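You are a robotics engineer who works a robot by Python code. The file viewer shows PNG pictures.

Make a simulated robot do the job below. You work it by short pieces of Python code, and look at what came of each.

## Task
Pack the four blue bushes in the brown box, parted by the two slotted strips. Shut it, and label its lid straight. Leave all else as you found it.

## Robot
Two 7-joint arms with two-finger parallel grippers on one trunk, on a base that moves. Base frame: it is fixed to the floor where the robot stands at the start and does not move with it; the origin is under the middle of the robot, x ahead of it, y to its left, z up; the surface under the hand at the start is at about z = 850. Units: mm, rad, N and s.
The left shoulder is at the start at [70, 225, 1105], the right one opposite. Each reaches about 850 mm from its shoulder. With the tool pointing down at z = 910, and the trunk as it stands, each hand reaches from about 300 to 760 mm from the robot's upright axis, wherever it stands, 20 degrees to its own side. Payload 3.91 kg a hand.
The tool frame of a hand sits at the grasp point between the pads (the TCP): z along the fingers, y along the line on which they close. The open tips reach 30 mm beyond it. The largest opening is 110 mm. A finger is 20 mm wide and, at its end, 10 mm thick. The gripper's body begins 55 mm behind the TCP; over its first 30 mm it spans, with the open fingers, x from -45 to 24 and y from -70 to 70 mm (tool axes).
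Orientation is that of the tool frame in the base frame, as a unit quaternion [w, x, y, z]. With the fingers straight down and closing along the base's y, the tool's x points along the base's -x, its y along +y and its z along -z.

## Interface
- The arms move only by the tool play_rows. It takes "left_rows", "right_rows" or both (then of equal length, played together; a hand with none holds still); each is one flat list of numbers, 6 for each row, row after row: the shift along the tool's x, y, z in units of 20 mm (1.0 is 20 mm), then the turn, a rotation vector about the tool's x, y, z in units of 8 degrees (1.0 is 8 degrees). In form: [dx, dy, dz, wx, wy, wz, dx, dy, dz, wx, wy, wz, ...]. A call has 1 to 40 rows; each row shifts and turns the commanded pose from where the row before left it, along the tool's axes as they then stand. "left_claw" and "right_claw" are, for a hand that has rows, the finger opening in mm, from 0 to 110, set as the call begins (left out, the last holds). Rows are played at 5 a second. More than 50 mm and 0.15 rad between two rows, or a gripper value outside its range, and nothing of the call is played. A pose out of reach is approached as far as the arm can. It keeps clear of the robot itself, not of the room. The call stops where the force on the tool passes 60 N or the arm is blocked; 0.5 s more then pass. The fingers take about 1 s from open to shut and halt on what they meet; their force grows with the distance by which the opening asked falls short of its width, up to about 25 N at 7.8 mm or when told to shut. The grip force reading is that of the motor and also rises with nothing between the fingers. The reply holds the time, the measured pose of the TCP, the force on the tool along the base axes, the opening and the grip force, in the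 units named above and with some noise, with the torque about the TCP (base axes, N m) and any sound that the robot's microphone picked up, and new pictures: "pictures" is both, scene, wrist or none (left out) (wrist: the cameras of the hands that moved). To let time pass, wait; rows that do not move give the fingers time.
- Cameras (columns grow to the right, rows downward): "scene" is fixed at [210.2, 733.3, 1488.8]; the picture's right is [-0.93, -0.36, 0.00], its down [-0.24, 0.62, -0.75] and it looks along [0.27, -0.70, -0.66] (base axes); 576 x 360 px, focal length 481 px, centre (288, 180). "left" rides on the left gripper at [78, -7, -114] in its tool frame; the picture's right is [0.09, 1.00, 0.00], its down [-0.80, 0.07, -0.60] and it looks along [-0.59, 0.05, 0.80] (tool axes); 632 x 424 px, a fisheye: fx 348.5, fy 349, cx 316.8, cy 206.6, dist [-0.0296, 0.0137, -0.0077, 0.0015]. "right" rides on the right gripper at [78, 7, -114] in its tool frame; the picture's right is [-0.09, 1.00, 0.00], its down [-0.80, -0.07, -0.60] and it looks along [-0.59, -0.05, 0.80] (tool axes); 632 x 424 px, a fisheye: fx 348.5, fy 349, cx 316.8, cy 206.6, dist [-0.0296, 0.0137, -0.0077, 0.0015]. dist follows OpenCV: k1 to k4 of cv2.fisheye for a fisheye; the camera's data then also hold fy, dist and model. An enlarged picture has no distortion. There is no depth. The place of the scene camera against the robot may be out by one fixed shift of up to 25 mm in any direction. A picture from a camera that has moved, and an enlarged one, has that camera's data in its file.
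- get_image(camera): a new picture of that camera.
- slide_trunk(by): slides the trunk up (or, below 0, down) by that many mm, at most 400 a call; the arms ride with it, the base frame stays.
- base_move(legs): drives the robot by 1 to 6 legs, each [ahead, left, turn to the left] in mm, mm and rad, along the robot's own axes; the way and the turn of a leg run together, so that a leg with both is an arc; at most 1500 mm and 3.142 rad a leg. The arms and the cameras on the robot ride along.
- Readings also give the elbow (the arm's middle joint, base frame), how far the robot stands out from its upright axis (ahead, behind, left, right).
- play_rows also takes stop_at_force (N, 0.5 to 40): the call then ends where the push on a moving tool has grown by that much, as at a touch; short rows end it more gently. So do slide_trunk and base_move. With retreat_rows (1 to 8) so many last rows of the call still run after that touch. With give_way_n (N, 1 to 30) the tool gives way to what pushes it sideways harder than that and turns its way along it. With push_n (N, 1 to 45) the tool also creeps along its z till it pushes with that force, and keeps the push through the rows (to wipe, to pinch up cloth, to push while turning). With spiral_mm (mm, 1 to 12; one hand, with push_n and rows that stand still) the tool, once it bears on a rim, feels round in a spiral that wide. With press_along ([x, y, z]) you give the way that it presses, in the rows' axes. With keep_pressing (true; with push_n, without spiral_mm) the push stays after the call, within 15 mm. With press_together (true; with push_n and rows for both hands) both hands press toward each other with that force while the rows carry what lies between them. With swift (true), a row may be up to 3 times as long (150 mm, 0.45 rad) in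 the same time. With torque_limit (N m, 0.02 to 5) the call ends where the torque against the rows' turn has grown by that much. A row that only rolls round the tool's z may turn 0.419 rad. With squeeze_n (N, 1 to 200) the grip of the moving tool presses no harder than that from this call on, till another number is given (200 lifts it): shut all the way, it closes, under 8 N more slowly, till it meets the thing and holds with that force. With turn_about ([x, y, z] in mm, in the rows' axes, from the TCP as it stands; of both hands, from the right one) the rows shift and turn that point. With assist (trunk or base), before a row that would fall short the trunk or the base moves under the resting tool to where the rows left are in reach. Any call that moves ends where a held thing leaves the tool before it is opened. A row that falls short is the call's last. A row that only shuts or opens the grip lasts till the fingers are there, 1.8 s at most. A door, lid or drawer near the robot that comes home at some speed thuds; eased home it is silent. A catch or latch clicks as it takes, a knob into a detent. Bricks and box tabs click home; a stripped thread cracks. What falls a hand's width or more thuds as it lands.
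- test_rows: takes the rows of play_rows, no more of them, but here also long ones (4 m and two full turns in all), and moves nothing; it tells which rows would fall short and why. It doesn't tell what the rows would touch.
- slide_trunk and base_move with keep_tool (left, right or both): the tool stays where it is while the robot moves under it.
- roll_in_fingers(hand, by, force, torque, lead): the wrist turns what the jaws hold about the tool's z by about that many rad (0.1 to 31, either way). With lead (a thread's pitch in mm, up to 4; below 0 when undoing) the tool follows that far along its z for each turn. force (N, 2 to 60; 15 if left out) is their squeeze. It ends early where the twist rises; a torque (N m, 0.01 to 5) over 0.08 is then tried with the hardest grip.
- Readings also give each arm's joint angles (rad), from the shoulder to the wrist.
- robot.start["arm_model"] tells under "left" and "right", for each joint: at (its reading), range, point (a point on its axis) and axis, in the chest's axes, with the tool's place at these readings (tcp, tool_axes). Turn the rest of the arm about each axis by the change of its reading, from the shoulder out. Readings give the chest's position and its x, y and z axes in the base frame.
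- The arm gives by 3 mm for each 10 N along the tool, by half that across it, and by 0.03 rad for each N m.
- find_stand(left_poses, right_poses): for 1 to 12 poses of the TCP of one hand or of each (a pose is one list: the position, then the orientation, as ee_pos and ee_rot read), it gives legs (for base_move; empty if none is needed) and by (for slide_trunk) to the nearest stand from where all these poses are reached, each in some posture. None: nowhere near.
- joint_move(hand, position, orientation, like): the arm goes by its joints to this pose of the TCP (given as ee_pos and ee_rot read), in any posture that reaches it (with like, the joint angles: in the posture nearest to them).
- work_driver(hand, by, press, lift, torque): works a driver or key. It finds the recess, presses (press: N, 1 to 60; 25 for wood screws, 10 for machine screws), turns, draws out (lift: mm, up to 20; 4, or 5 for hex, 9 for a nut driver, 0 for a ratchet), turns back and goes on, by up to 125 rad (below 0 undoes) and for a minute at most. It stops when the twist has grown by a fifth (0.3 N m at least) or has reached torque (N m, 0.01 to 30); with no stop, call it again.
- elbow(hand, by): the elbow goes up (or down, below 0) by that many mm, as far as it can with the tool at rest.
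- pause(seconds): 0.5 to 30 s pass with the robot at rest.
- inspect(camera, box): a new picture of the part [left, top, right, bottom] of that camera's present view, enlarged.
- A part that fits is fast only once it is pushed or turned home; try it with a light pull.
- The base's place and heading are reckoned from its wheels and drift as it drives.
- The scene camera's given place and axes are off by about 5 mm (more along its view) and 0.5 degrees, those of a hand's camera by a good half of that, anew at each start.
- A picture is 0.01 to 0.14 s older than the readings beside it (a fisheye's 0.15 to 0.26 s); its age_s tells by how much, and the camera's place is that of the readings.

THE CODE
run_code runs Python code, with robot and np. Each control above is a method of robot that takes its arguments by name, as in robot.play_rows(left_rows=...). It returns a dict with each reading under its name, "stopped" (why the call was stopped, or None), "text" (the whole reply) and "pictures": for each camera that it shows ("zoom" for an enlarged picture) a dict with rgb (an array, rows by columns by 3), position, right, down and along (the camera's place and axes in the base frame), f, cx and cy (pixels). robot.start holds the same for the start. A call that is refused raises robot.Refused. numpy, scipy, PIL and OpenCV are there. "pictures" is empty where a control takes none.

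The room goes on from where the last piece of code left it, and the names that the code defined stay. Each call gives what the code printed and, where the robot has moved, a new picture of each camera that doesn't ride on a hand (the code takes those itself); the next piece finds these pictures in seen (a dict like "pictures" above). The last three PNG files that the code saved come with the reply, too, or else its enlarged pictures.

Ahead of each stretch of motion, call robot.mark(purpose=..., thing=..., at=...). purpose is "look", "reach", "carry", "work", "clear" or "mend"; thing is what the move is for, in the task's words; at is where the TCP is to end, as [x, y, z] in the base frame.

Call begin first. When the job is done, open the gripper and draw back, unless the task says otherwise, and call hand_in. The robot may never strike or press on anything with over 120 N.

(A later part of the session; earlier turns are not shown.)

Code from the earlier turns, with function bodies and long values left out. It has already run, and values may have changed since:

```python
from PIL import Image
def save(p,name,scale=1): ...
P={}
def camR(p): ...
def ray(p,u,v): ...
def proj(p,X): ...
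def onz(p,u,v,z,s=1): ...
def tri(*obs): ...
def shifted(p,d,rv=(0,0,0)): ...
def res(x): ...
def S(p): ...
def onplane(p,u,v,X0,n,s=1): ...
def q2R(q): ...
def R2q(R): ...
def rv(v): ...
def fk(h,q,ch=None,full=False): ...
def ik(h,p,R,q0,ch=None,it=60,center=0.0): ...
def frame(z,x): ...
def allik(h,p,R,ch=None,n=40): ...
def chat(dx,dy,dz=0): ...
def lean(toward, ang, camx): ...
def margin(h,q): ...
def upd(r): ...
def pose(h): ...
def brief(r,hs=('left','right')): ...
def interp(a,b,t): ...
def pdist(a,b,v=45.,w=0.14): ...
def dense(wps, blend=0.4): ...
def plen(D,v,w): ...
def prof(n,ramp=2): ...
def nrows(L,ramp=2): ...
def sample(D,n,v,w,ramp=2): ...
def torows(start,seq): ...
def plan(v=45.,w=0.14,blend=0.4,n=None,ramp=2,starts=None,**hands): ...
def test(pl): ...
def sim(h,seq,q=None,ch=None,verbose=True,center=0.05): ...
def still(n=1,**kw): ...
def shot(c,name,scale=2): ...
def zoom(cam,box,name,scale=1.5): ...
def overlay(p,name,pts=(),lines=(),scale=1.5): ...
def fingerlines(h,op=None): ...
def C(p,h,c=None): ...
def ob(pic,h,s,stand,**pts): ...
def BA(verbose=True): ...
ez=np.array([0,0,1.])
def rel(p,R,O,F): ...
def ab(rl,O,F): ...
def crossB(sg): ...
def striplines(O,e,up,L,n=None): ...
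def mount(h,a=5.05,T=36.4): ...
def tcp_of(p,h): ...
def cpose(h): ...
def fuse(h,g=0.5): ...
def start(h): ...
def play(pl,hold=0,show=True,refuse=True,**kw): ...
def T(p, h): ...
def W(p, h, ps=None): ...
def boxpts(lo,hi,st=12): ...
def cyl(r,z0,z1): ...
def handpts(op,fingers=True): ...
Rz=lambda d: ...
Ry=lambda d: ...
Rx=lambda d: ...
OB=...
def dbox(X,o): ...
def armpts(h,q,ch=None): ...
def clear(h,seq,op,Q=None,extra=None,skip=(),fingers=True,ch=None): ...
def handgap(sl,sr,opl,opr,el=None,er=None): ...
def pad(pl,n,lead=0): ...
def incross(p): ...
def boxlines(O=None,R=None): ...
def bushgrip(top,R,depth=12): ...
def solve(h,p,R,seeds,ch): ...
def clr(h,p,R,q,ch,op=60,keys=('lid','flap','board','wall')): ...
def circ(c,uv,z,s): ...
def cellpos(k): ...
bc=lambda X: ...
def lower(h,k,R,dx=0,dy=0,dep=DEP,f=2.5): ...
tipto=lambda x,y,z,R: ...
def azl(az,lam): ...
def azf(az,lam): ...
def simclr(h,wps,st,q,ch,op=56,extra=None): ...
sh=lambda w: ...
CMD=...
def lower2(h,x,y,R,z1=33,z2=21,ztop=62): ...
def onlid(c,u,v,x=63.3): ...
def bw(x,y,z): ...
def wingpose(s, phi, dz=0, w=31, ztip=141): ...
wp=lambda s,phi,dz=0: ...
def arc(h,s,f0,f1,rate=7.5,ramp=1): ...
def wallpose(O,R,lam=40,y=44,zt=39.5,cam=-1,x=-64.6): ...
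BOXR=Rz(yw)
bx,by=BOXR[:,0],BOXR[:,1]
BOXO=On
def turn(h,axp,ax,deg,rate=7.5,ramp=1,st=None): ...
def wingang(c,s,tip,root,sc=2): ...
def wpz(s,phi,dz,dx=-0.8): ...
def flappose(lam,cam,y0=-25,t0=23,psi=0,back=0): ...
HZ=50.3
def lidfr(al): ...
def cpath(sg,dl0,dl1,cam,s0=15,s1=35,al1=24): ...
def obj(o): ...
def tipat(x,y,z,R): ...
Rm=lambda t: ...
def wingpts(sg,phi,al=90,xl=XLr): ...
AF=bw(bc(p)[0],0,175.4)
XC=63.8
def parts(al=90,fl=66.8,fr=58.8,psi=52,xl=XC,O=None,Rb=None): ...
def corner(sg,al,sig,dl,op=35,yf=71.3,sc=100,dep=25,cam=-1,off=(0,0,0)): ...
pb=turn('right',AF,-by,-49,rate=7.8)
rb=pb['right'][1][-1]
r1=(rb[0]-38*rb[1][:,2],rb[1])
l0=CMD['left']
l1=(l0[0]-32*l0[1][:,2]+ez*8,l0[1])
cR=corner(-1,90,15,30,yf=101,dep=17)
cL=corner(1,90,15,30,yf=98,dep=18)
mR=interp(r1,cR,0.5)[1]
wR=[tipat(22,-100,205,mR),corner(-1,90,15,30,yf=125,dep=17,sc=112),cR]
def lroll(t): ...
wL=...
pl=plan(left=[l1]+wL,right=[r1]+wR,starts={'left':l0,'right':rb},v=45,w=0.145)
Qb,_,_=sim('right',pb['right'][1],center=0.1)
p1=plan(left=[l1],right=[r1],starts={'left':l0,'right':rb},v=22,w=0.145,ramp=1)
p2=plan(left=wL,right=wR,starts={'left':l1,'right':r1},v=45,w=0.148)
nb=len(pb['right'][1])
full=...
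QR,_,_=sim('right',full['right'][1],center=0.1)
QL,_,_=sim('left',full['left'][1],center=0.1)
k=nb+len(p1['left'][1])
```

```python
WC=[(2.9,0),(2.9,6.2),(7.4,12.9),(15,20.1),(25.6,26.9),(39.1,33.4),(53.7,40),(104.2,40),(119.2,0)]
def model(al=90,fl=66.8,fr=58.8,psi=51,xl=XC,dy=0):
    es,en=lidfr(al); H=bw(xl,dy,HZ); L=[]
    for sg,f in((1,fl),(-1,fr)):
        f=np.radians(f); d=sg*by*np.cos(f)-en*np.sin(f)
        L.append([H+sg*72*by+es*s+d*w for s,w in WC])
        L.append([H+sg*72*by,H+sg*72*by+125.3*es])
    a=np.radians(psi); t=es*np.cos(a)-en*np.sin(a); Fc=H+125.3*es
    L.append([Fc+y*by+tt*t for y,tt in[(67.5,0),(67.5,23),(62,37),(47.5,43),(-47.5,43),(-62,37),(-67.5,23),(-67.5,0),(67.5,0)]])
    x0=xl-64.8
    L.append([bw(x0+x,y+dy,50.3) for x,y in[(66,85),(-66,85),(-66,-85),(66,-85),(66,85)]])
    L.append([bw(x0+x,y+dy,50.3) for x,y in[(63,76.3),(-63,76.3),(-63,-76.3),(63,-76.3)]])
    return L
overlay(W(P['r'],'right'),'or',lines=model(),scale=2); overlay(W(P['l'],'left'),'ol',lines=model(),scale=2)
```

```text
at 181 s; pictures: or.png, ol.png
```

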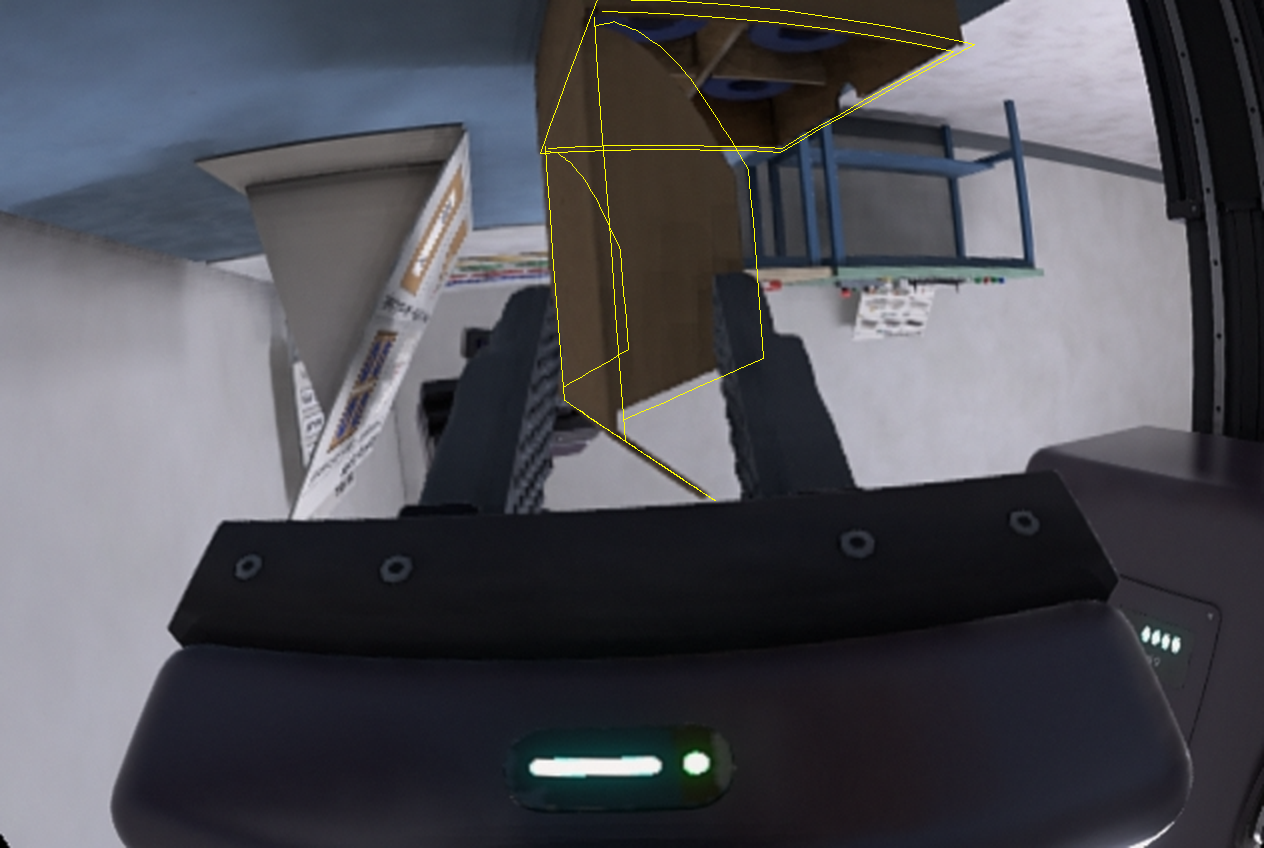

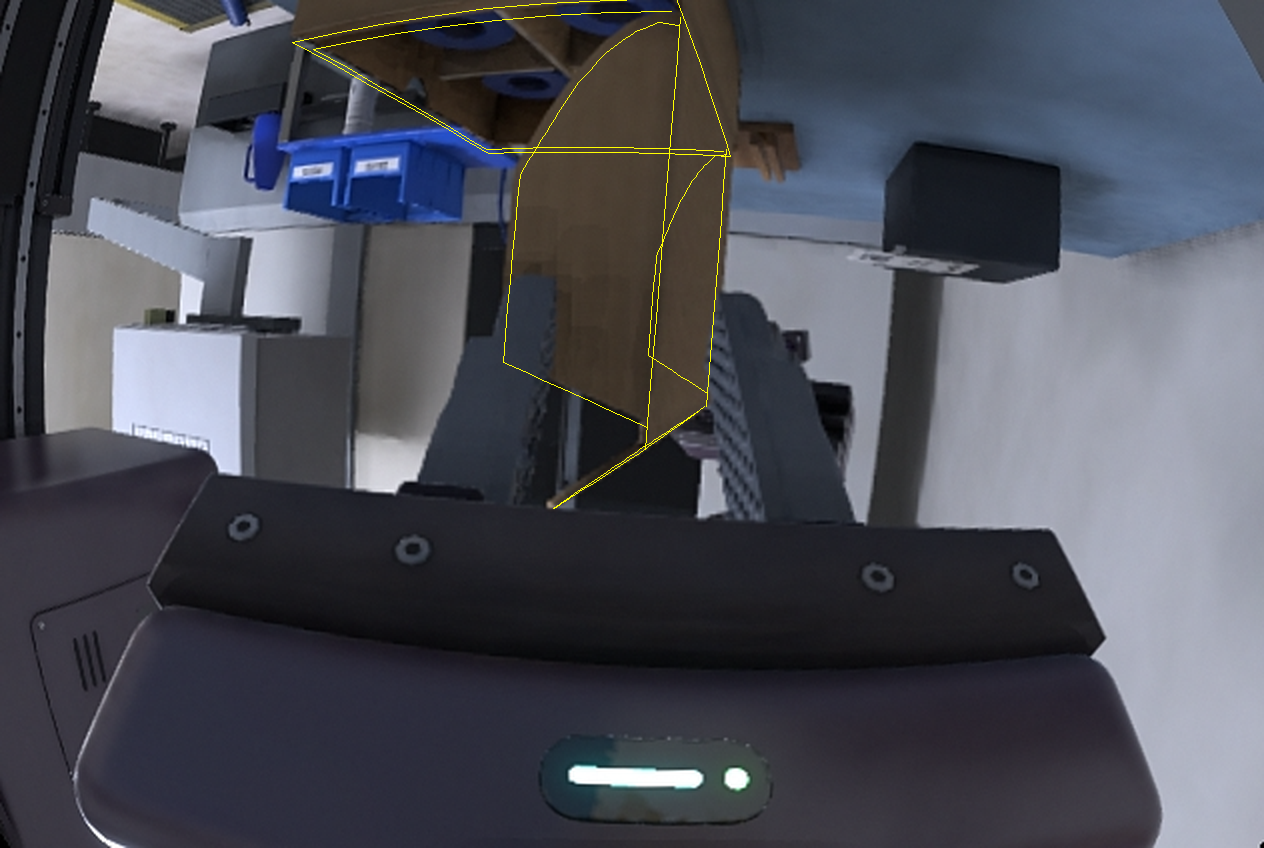

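```python
def mosaic(cam,centers,name,half=20,sz=420):
    ims=[]
    for i,(u,v) in enumerate(centers):
        u=min(max(u,half),632-half); v=min(max(v,half),424-half)
        p=robot.inspect(camera=cam,box=[int(u-half),int(v-half),int(u+half),int(v+half)])['pictures']['zoom']; P[f'{name}{i}']=p
        a=np.asarray(p['rgb']).astype(float); a=255*(a/255)**0.7
        ims.append(np.asarray(Image.fromarray(a.astype(np.uint8)).resize((sz,sz),Image.LANCZOS)))
    rows=[np.hstack(ims[i:i+3]+[np.zeros_like(ims[0])]*(3-len(ims[i:i+3]))) for i in range(0,len(ims),3)]
    Image.fromarray(np.vstack(rows)).save(name+'.png')
def mpt(name,u,v,sz=420):
    i=int(u//sz)+3*int(v//sz); p=P[f'{name}{i}']; k=np.asarray(p['rgb']).shape[1]/sz
    return p,((u%sz)*k,(v%sz)*k)
mosaic('right',[(308,210),(295,10),(478,22),(388,72),(272,76),(352,245)],'mr')
mosaic('left',[(324,216),(341,10),(150,20),(247,72),(365,76),(278,248)],'ml')
print(np.asarray(P['mr0']['rgb']).shape, P['mr0']['cx'],P['mr0']['f'])
```

```text
(632, 632, 3) 375.9 2357.6
at 181 s; pictures: mr.png, ml.png
```

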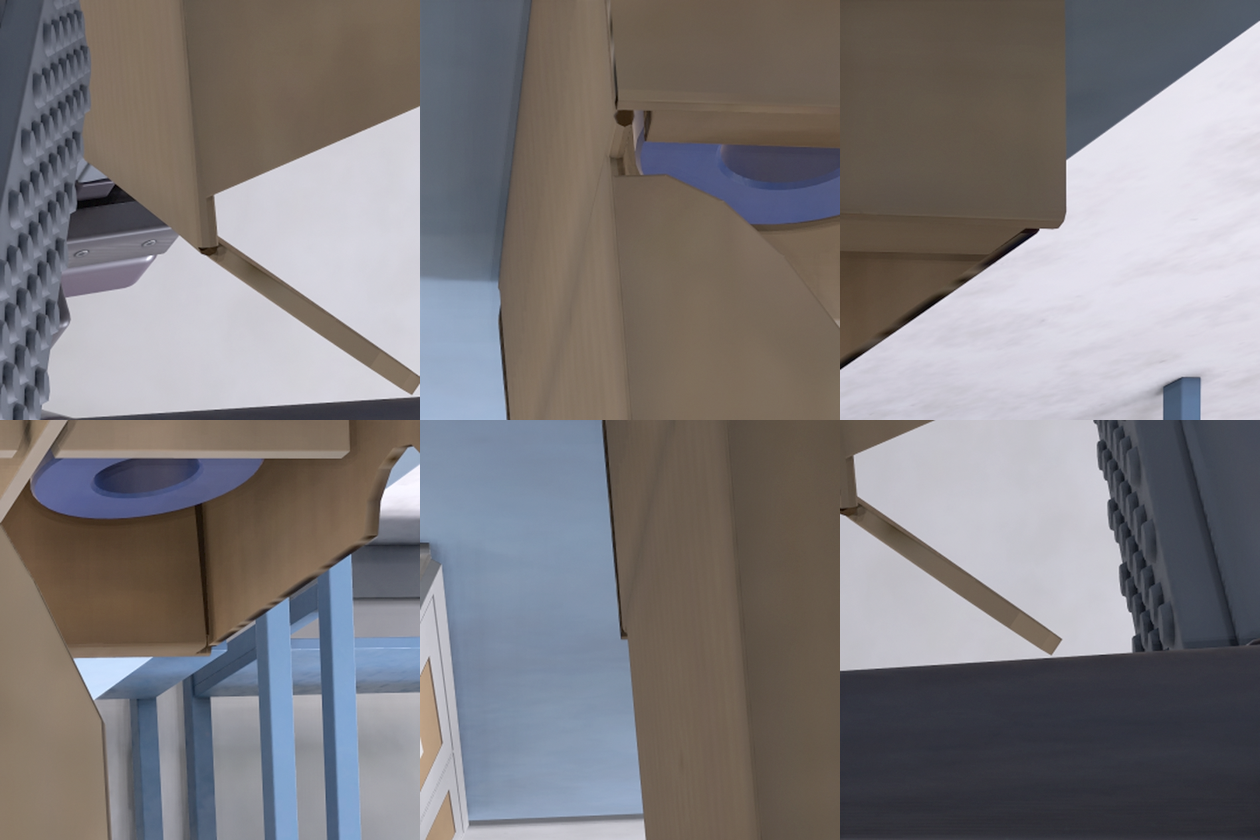

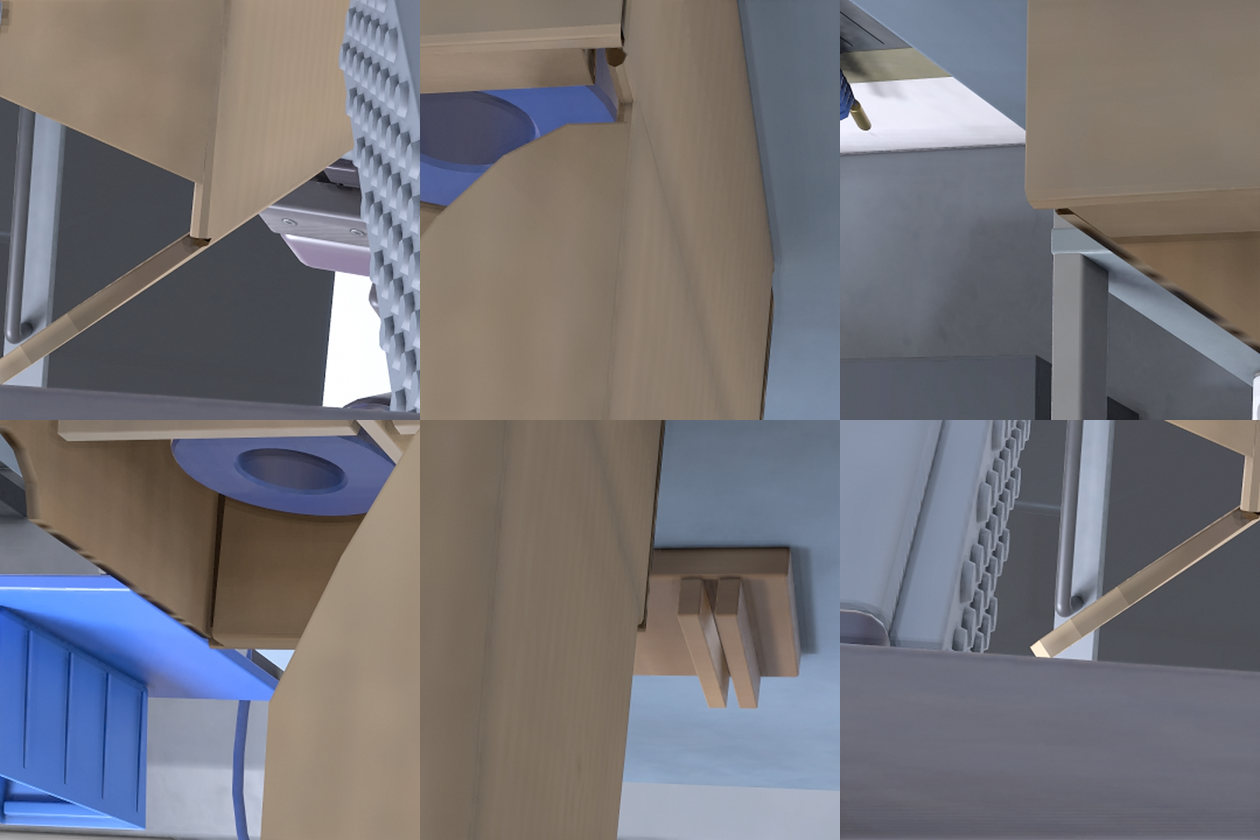

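```python
from scipy.optimize import least_squares
obs={'right':[(208,247),(624,116),(1063,222),(210,650),(624,637),(1057,646)],'left':[(200,240),(618,56),(1028,200),(212,643),(642,628),(1038,650)]}
F0=np.array([(64.8,72,175.6),(64.8,80,50),(-66,85,49.8),(-63,-76.3,50.3),(66,-85,50.3),(31.4,47.5,202.7)])
FS=np.array([(1,.7,1),(1,3,1),(.5,.5,.7),(.7,.7,.7),(.7,.7,.7),(3,4,3)])
cams={}
for h,nm in(('right','mr'),('left','ml')):
    cams[h]=[]
    for u,v in obs[h]:
        p,uv=mpt(nm,u,v); c=W(p,h); cams[h].append(ray(c,*uv))
def res(x,show=False):
    O=BOXO+BOXR@x[:3]; Rb=rv(ez*np.radians(x[3]))@BOXR; F=F0+x[4:22].reshape(6,3); r=[]
    for k,(h,sg) in enumerate((('right',-1),('left',1))):
        dt=x[22+6*k:25+6*k]; dr=rv(np.radians(x[25+6*k:28+6*k]))
        for (o,d),f in zip(cams[h],F):
            X=O+Rb@(f*[1,sg,1]); v=X-(o+dt); e=np.cross(v/np.linalg.norm(v),dr@d); r+=list(e/0.0012)
            if show: print(h,np.round(e*np.linalg.norm(v),2))
        r+=list(dt/0.7)+list(x[25+6*k:28+6*k]/0.2)
    return np.r_[r,(x[4:22]/FS.ravel()),x[2]/1.5]
so=least_squares(res,np.zeros(34)); x=so.x; res(x,True)
print('box',x[:4]); print(F0+x[4:22].reshape(6,3)); print('R',x[22:28],'L',x[28:34])
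cov=np.linalg.inv(so.jac.T@so.jac); print(np.sqrt(np.diag(cov))[:4])
```

```text
right [-0.13 -0.03 -0.01]
right [0.01 0.04 0.07]
right [ 0.08  0.02 -0.12]
right [-0.14 -0.06  0.04]
right [-0.11 -0.02 -0.03]
right [0.23 0.08 0.01]
left [-0.1   0.01 -0.04]
left [ 0.03 -0.05  0.07]
left [ 0.05  0.02 -0.11]
left [-0.38  0.05  0.39]
left [ 0.12  0.05 -0.19]
left [ 0.21 -0.06 -0.  ]
box [ 0.48  3.67 -0.86  0.8 ]
[[ 64.28  72.04 175.26]
 [ 65.    80.75  49.7 ]
 [-66.02  84.98  50.02]
 [-62.3  -76.81  50.82]
 [ 65.55 -84.78  49.7 ]
 [ 30.23  47.52 202.57]]
R [ 0.09 -0.12 -0.18 -0.02 -0.12  0.04] L [-0.09  0.12  0.37 -0.06  0.05 -0.11]
[0.94 0.58 0.79 0.11]
at 181 s; pictures: none, as the robot has not moved
```

```python
BOXO_old,BOXR_old=BOXO.copy(),BOXR.copy()
BOXO=BOXO+BOXR@x[:3]; BOXR=rv(ez*np.radians(x[3]))@BOXR; bx,by=BOXR[:,0].copy(),BOXR[:,1].copy()
XC=64.6; HZ=49.9
OB['box']=(BOXO,BOXR)+tuple(OB['box'][2:]); OB.update(parts(xl=XC))
print(BOXO,np.degrees(np.arctan2(bx[1],bx[0])),OB['box'][2:])
overlay(W(P['r'],'right'),'or',lines=model(xl=XC),scale=2); overlay(W(P['l'],'left'),'ol',lines=model(xl=XC),scale=2)
```

```text
[450.33 -82.29 851.14] 3.1598014291017864 ([-66, -85, 0], [66, 85, 51])
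at 181 s; pictures: or.png, ol.png
```

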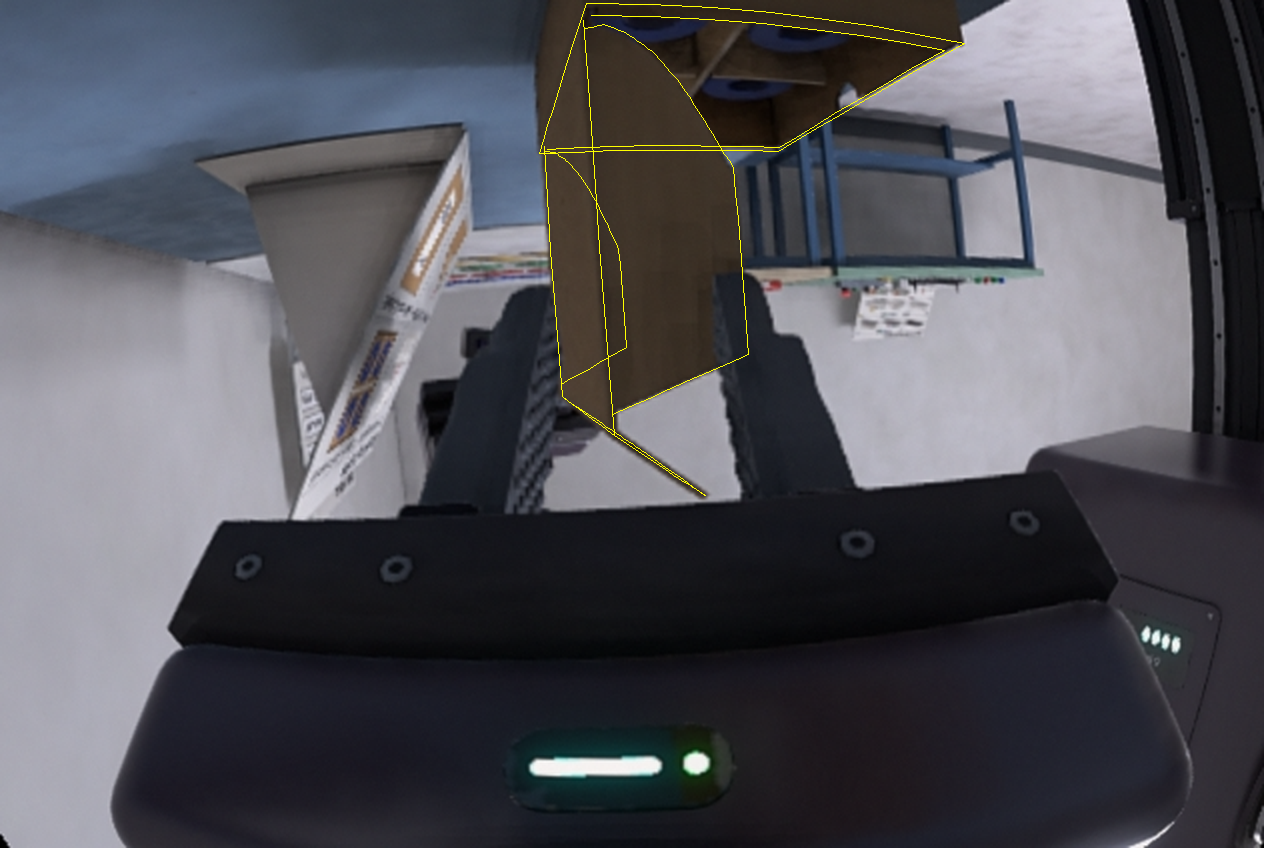

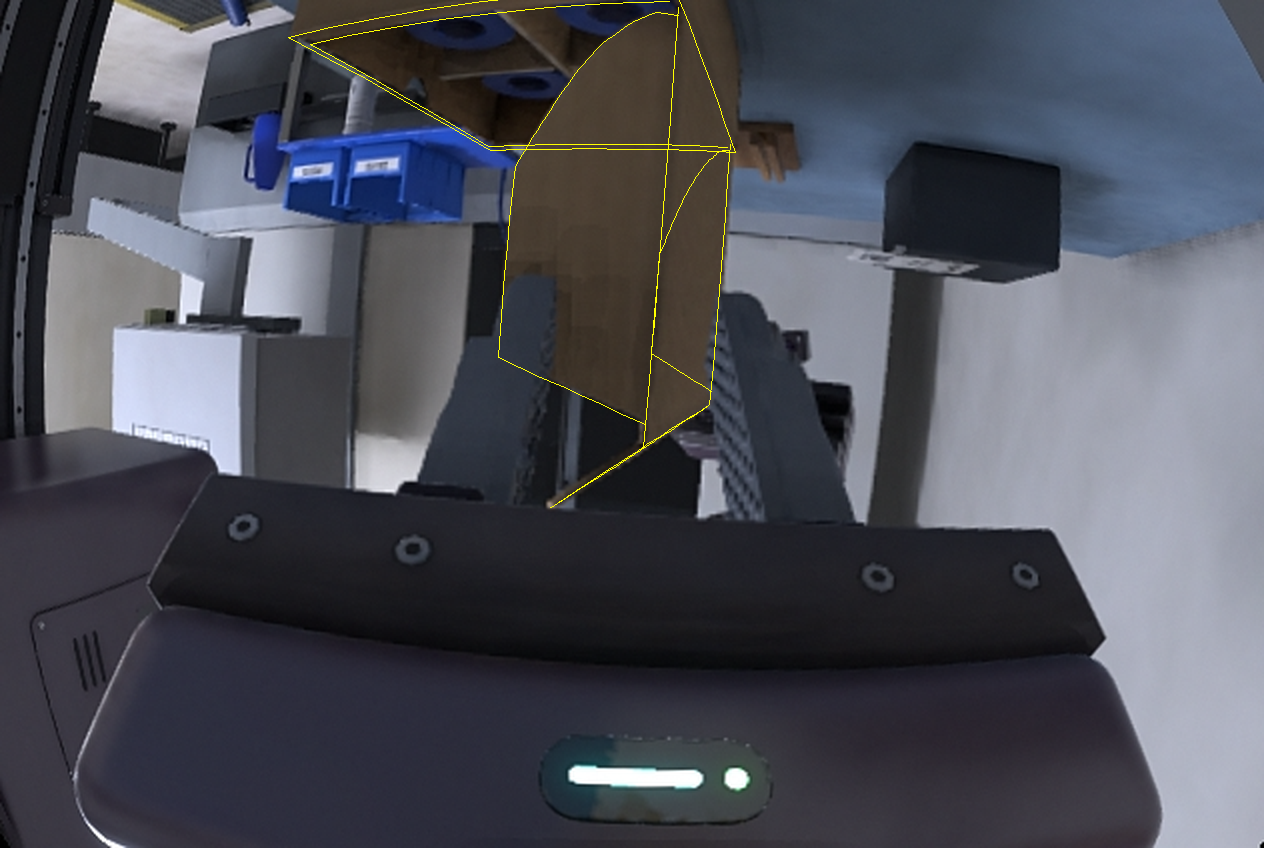

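```python
ys=[(93,19.5,90),(89,21.5,90),(85,23,89.5),(81,24,89),(77,24.7,88),(73.5,25,87),(71.3,25,86)]
sR=[corner(-1,90,15,30,yf=101,dep=18),corner(-1,90,15,30,yf=97,dep=18.8)]+[corner(-1,al,15,30,yf=y,dep=d) for y,d,al in ys]
sL=[corner(1,90,15,30,yf=93.5,dep=18.5),corner(1,90,15,30,yf=92.5,dep=19.3)]+[corner(1,al,15,30,yf=y-max(0,(y-77))*0.2,dep=d) for y,d,al in ys]
pl={'left':(CMD['left'],sL),'right':(CMD['right'],sR)}
robot.mark(purpose='work',thing='both wings of the box lid',at=[float(v) for v in sR[-1][0]])
r=play(pl,hold=3)
shot('right','r',2); shot('left','l',2)
overlay(W(P['r'],'right'),'r',lines=model(86,95,95,xl=XC),scale=2); overlay(W(P['l'],'left'),'l',lines=model(86,95,95,xl=XC),scale=2)
```

```text
t 183.7 stopped None
  left [ 502.3   18.  1007.5] z [-0.14 -0.85 -0.51] x [ 0.16  0.49 -0.86] F [0.3, 1.0, 0.8] T [0.02, 0.01, -0.03] open 35.2 0.1 
     q [ 1.42  1.04 -1.75  1.75 -0.65  0.73  0.66] elb [283.3, 384.1, 1249.4]
  right [ 514.2 -175.6 1005.8] z [-0.24  0.82 -0.52] x [ 0.22 -0.47 -0.85] F [0.7, -1.3, -0.7] T [-0.03, -0.03, 0.02] open 35.1 0.4 
     q [ 1.52  0.88 -1.88  1.64 -0.62  0.82  0.65] elb [322.0, -536.4, 1264.7]
  >> left joints allow a turn about the tool's z of: [4.014, -2.443] | right joints allow a turn about the tool's z of: [2.618, -4.014]
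  err left [0.29 0.59 0.38] [ 1.   -0.62  0.33] [-0.29  0.04 -0.06]
  err right [ 1.53  0.09 -1.32] [1.22 0.57 0.06] [-0.01 -0.14  0.23]
at 184 s; pictures: scene, r.png, l.png
```

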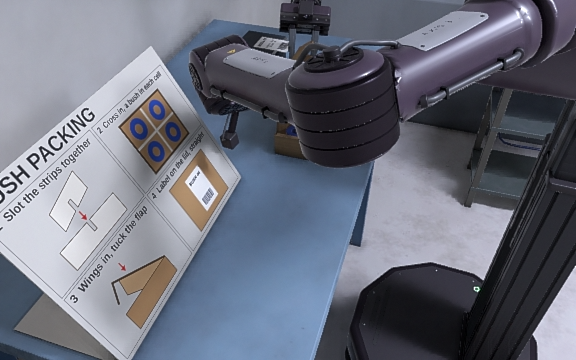

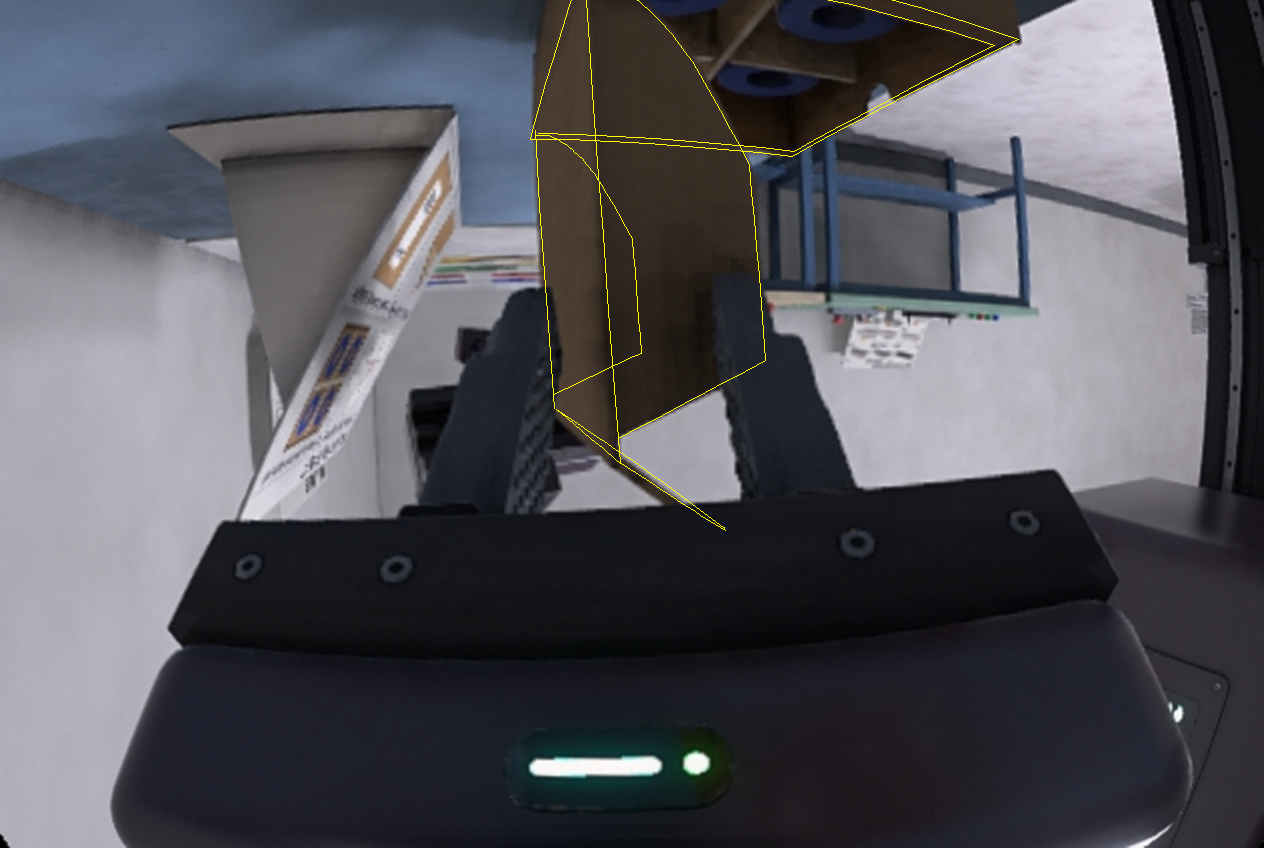

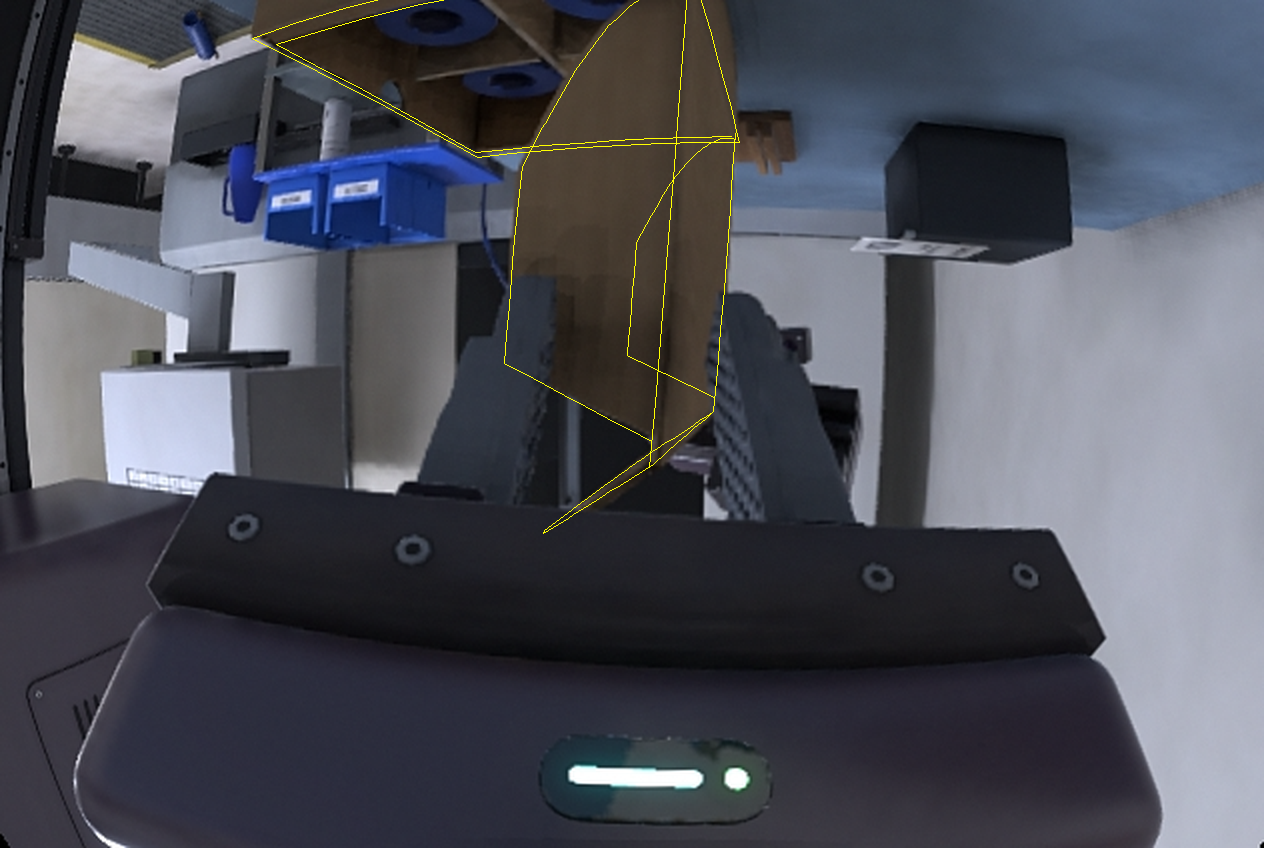

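```python
def cpar(al):
    t=(86-al)/62; return 15+20*t,30-10*t
als=86-(86-37)*prof(13,2)[0]
pl={h:(CMD[h],[corner(sg,al,*cpar(al),yf=71.3) for al in als]) for h,sg in(('left',1),('right',-1))}
test(pl)
robot.mark(purpose='work',thing='box lid with its wings',at=[float(v) for v in pl['right'][1][-1][0]])
r=play(pl,hold=3)
shot('right','r',2); shot('left','l',2)
overlay(W(P['r'],'right'),'r',lines=model(37,95,95,xl=XC),scale=2); overlay(W(P['l'],'left'),'l',lines=model(37,95,95,xl=XC),scale=2)
```

```text
TEST n= 13 every row is in reach
t 187.0 stopped None
  left [432.2   7.1 966.8] z [ 0.06 -0.79 -0.6 ] x [ 0.84  0.37 -0.4 ] F [-0.1, 0.2, 1.2] T [-0.05, -0.01, 0.0] open 35.3 0.4 
     q [ 1.36  1.23 -1.86  2.11 -0.46  0.29 -0.14] elb [227.5, 408.1, 1246.9]
  right [ 441.8 -173.1  967.8] z [-0.03  0.8  -0.6 ] x [ 0.87 -0.28 -0.41] F [-0.1, -0.4, -0.2] T [-0.03, -0.02, 0.02] open 35.7 0.6 
     q [ 1.51  1.1  -2.    2.03 -0.44  0.38 -0.13] elb [267.2, -575.2, 1258.6]
  >> left joints allow a turn about the tool's z of: [2.967, -3.142] | right joints allow a turn about the tool's z of: [3.142, -2.967]
  err left [-0.07  0.8  -0.59] [ 0.96  0.03 -1.14] [ 0.02 -0.16  0.18]
  err right [-0.33 -0.78  0.41] [-0.63 -0.62  1.4 ] [ 0.09  0.25 -0.18]
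at 187 s; pictures: scene, r.png, l.png
```

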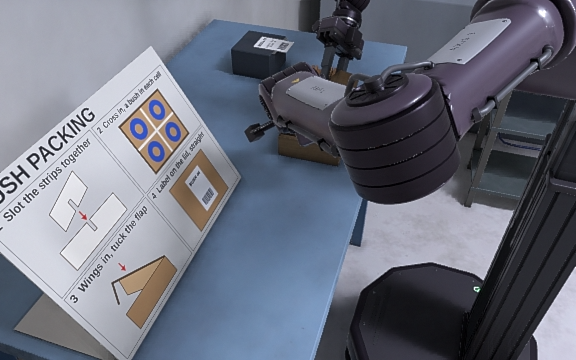

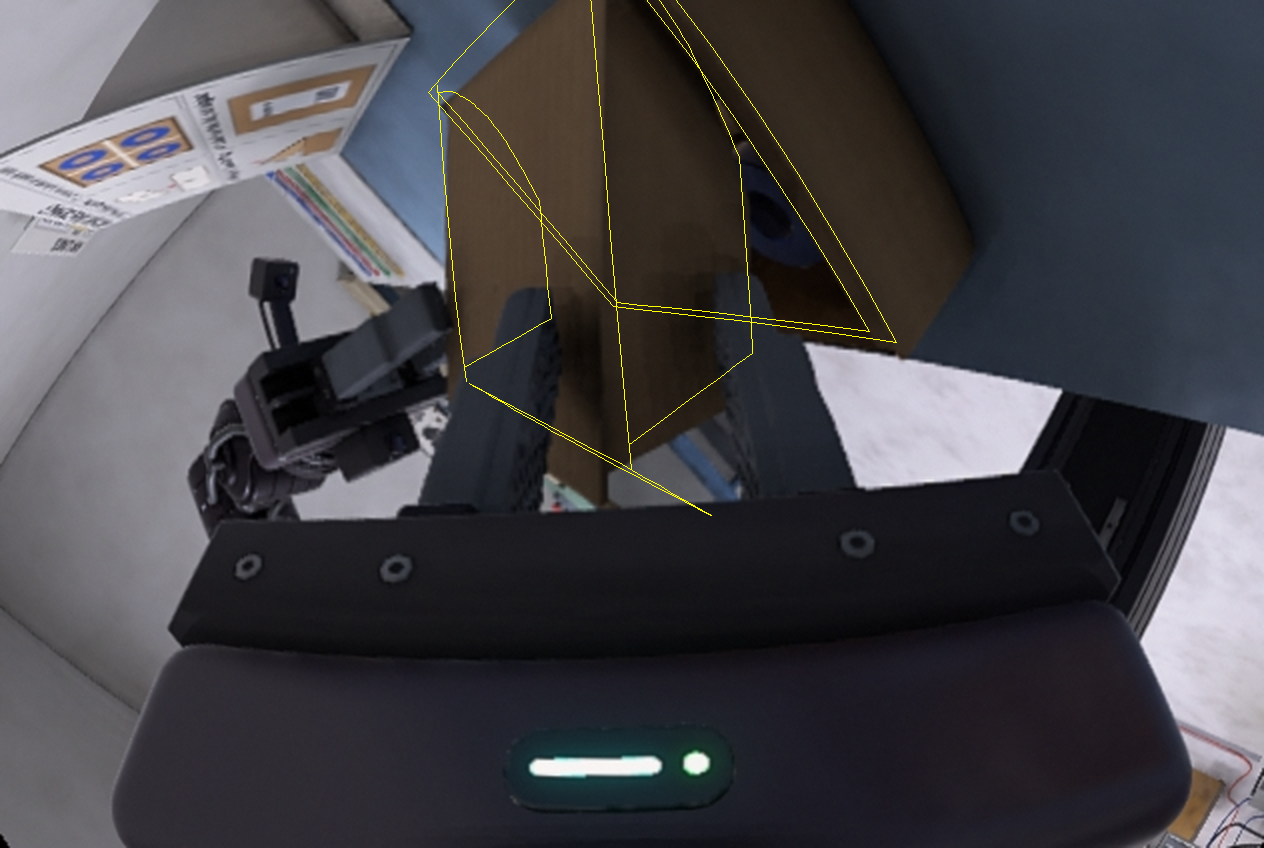

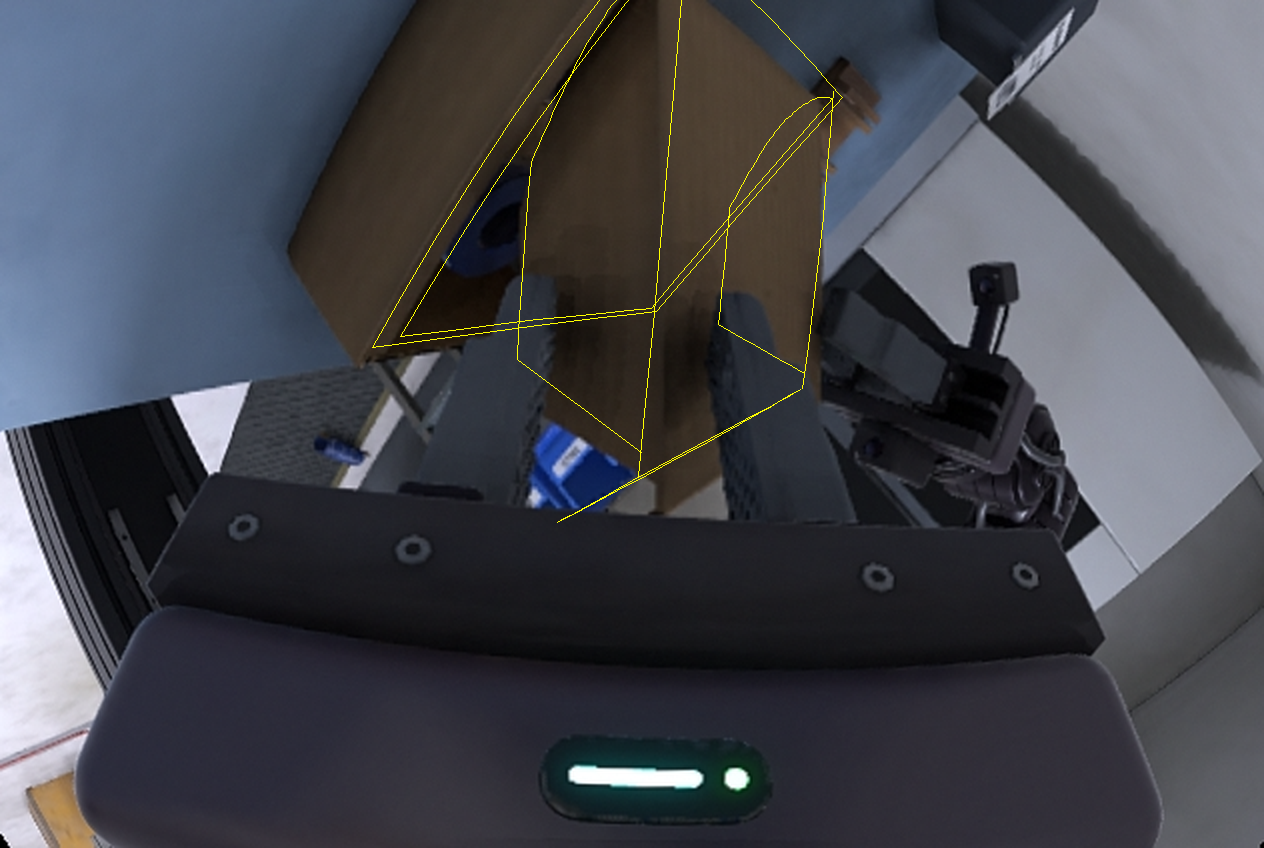

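```python
mosaic('right',[(448,172),(484,122),(222,50),(308,228),(360,55),(330,22)],'mr',half=26)
mosaic('left',[(183,176),(147,126),(415,55),(328,230),(270,60),(300,22)],'ml',half=26)
```

```text
at 187 s; pictures: mr.png, ml.png
```

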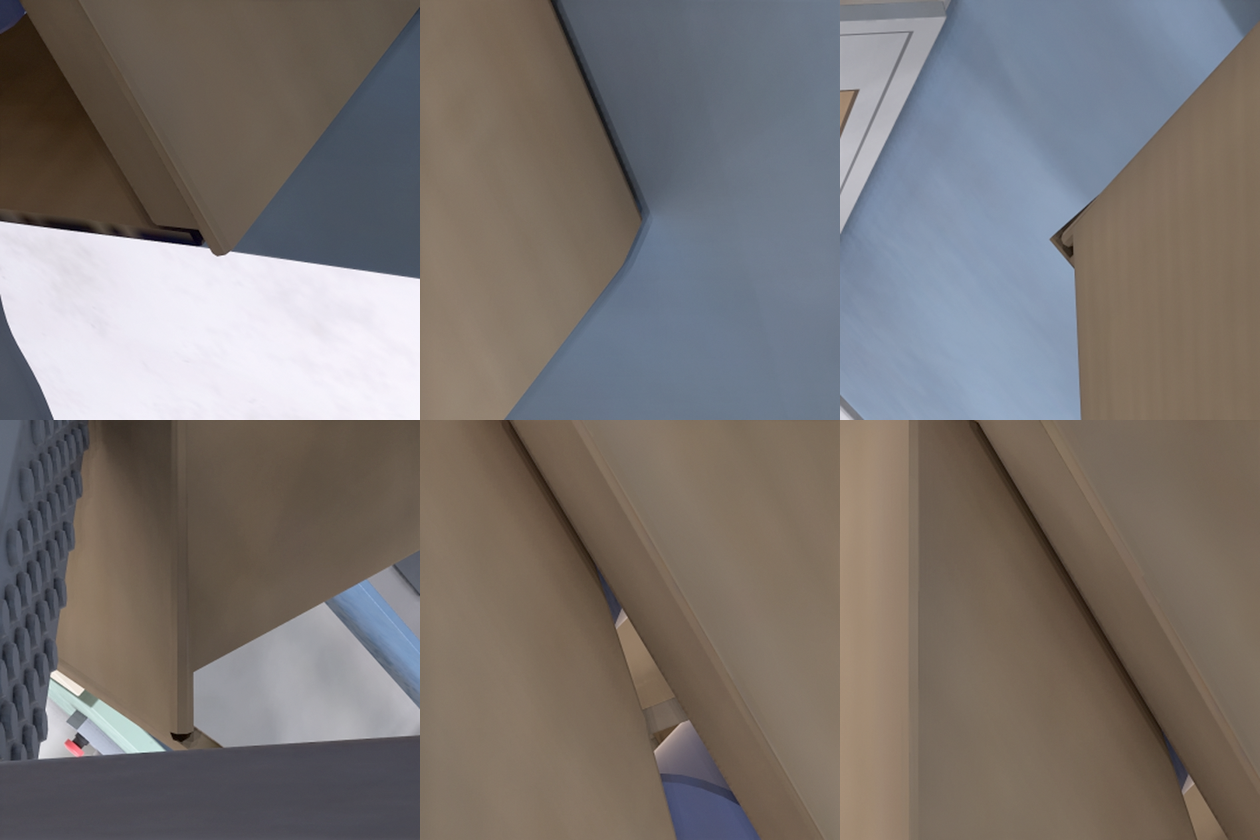

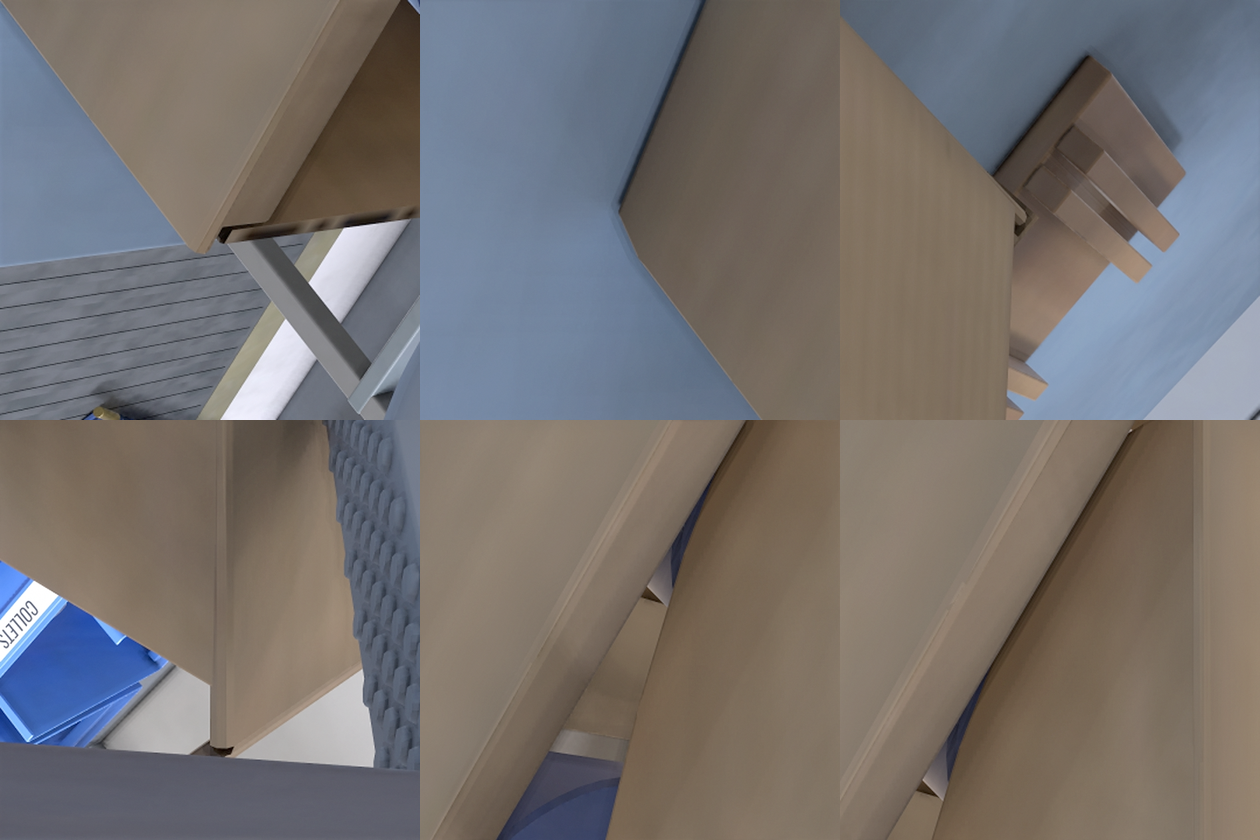

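```python
def rays(nm,h,uvs):
    out=[]
    for u,v in uvs:
        p,uv=mpt(nm,u,v); out.append(ray(W(p,h),*uv))
    return out
RR=rays('mr','right',[(222,252),(642,218),(1053,240),(181,738)]); RL=rays('ml','left',[(202,251),(621,210),(1030,221),(222,751)])
def res2(x,show=False):
    O=BOXO+BOXR@x[:3]; Rb=rv(ez*np.radians(x[3]))@rv(by*np.radians(x[5]))@BOXR; a=np.radians(x[4]); r=[]
    F=[(-66,85,50),(-66,85,0),(66,-85,50),(64.8-125.4*np.cos(a),72,49.9+125.4*np.sin(a))]
    for rr,sg in((RR,-1),(RL,1)):
        for (o,d),f,w in zip(rr,F,(1,1,.3,1)):
            v=O+Rb@(np.array(f)*[1,sg,1])-o; e=np.cross(v,d); r+=list(e*w)
            if show: print(sg,np.round(e,2))
    return np.r_[r,x[2]*0.5,x[5]*0.3]
so=least_squares(res2,[0,0,0,0,40,0]); x=so.x; res2(x,True); print(x)
```

```text
-1 [0.31 0.34 0.01]
-1 [ 0.   -0.44 -0.35]
-1 [-2.07  0.36  1.26]
-1 [0.23 0.19 0.2 ]
1 [-0.48  0.43 -0.  ]
1 [ 0.11 -0.45  0.31]
1 [ 3.12  0.81 -1.64]
1 [ 0.05 -0.02 -0.11]
[-6.58  1.1   0.9   0.11 42.7  -1.04]
at 187 s; pictures: none, as the robot has not moved
```

```python
so=least_squares(lambda v: res2(np.r_[v[0],v[1],0,v[2],v[3],0]),[0,0,0,40]); v=so.x; print(v)
BOXO=BOXO+BOXR@np.array([v[0],v[1],0]); BOXR=rv(ez*np.radians(v[2]))@BOXR; bx,by=BOXR[:,0].copy(),BOXR[:,1].copy(); XC=64.8; AL=v[3]
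OB['box']=(BOXO,BOXR)+tuple(OB['box'][2:]); OB.update(parts(AL,94,94,51,xl=XC))
def tips(h,al,op=35):
    p,R=CMD[h]; es,en=lidfr(al); H=bw(XC,0,HZ); out=[]
    for sy in(1,-1):
        X=p+R@np.array([-10,sy*op/2,30])-H; out.append(np.round([X@es,X@by,X@en],1))
    return out
print(tips('left',AL),tips('right',AL))
LL=125.4
def flapcorner(al,th,t=24,op=34,y0=0,side=0,cam=-1,gap=0.7,fwd=0.,lam=None):
    a,b=np.radians(al),np.radians(th); Cc=np.array([XC-LL*np.cos(a),HZ+LL*np.sin(a)])
    F=Cc+t*np.array([-np.cos(b),-np.sin(b)])+(1.5+fwd)*np.array([-np.sin(b),np.cos(b)])
    n=np.array([np.sin(a),np.cos(a)])
    if lam is None:
        need=(1.5+gap-(F-[XC,HZ])@n)/op; l=np.arcsin(need)-a
    else: l=np.radians(lam)
    u=bx*np.cos(l)+ez*np.sin(l); z0=bx*np.sin(l)-ez*np.cos(l); sd=np.radians(side)
    z=z0*np.cos(sd)+by*np.sin(sd); R=frame(z,cam*by)
    low=30*z+10*R[:,0]*np.sign(R[:,0]@z0 if side else 0)
    return bw(F[0],y0,F[1])+u*op/2-low,R
for side in(0,15,25):
  for cam in(-1,1):
    c1=corner(-1,25,40,20,yf=78,dep=25.3,sc=103)
    f0=flapcorner(25,26,side=side,cam=cam)
    pl=plan(right=[c1,(c1[0]+ez*45-by*15,interp(c1,f0,.3)[1]),(f0[0]+ez*25,f0[1]),f0])
    s=pl['right'][1]+[flapcorner(25-4*k,26+58*k,side=side,cam=cam) for k in np.linspace(0,1,8)]
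    e=s[-1]; s+=[(e[0]-ez*40*k-bx*12*k,e[1]) for k in np.linspace(0,1,5)]
    print(side,cam,len(pl['right'][1]),np.round(e[1][:,2],2),end=' '); Q,_,_=sim('right',s,center=0.1)
```

```text
[-7.5   1.1   0.11 42.46]
[array([94.3, 52.4,  0.4]), array([ 91.4,  70.3, -29.5])] [array([ 92.2, -72.5, -29.5]), array([ 95. , -54.7,   0.5])]
0 -1 14 [ 0.47  0.03 -0.88] sim right maxerr 0.0 min margin 0.16 [ 1.7   0.41 -1.76  2.23 -1.31 -0.24  1.57] end [ 1.72 -0.08 -2.13  2.11 -1.27 -0.58  2.14]
0 1 20 [ 0.47  0.03 -0.88] sim right maxerr 0.0 min margin 0.23 [ 1.74 -0.1  -2.15  2.11 -1.24 -0.56 -0.98] end [ 1.74 -0.1  -2.15  2.11 -1.24 -0.56 -0.98]
15 -1 13 [ 0.44  0.28 -0.85] sim right maxerr 0.0 min margin 0.19 [ 1.38  0.95 -1.57  2.33 -0.99 -0.25  0.73] end [ 1.34  0.44 -1.9   2.22 -1.03 -0.91  1.44]
15 1 19 [ 0.44  0.28 -0.85] sim right maxerr 0.0 min margin 0.21 [ 1.62  0.37 -1.93  2.3  -1.11 -0.69 -1.44] end [ 1.39  0.42 -1.94  2.23 -1.01 -0.9  -1.67]
25 -1 13 [ 0.4   0.45 -0.8 ] sim right maxerr 0.0 min margin 0.16 [ 1.19  0.75 -1.66  2.35 -0.84 -0.81  1.02] end [ 0.93  0.8  -1.62  2.28 -0.58 -0.88  0.65]
25 1 19 [ 0.4   0.45 -0.8 ] sim right maxerr 0.0 min margin 0.16 [ 1.31  0.72 -1.75  2.35 -0.85 -0.75 -2.02] end [ 1.13  0.77 -1.82  2.29 -0.53 -0.85 -2.38]
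at 187 s; pictures: none, as the robot has not moved
```

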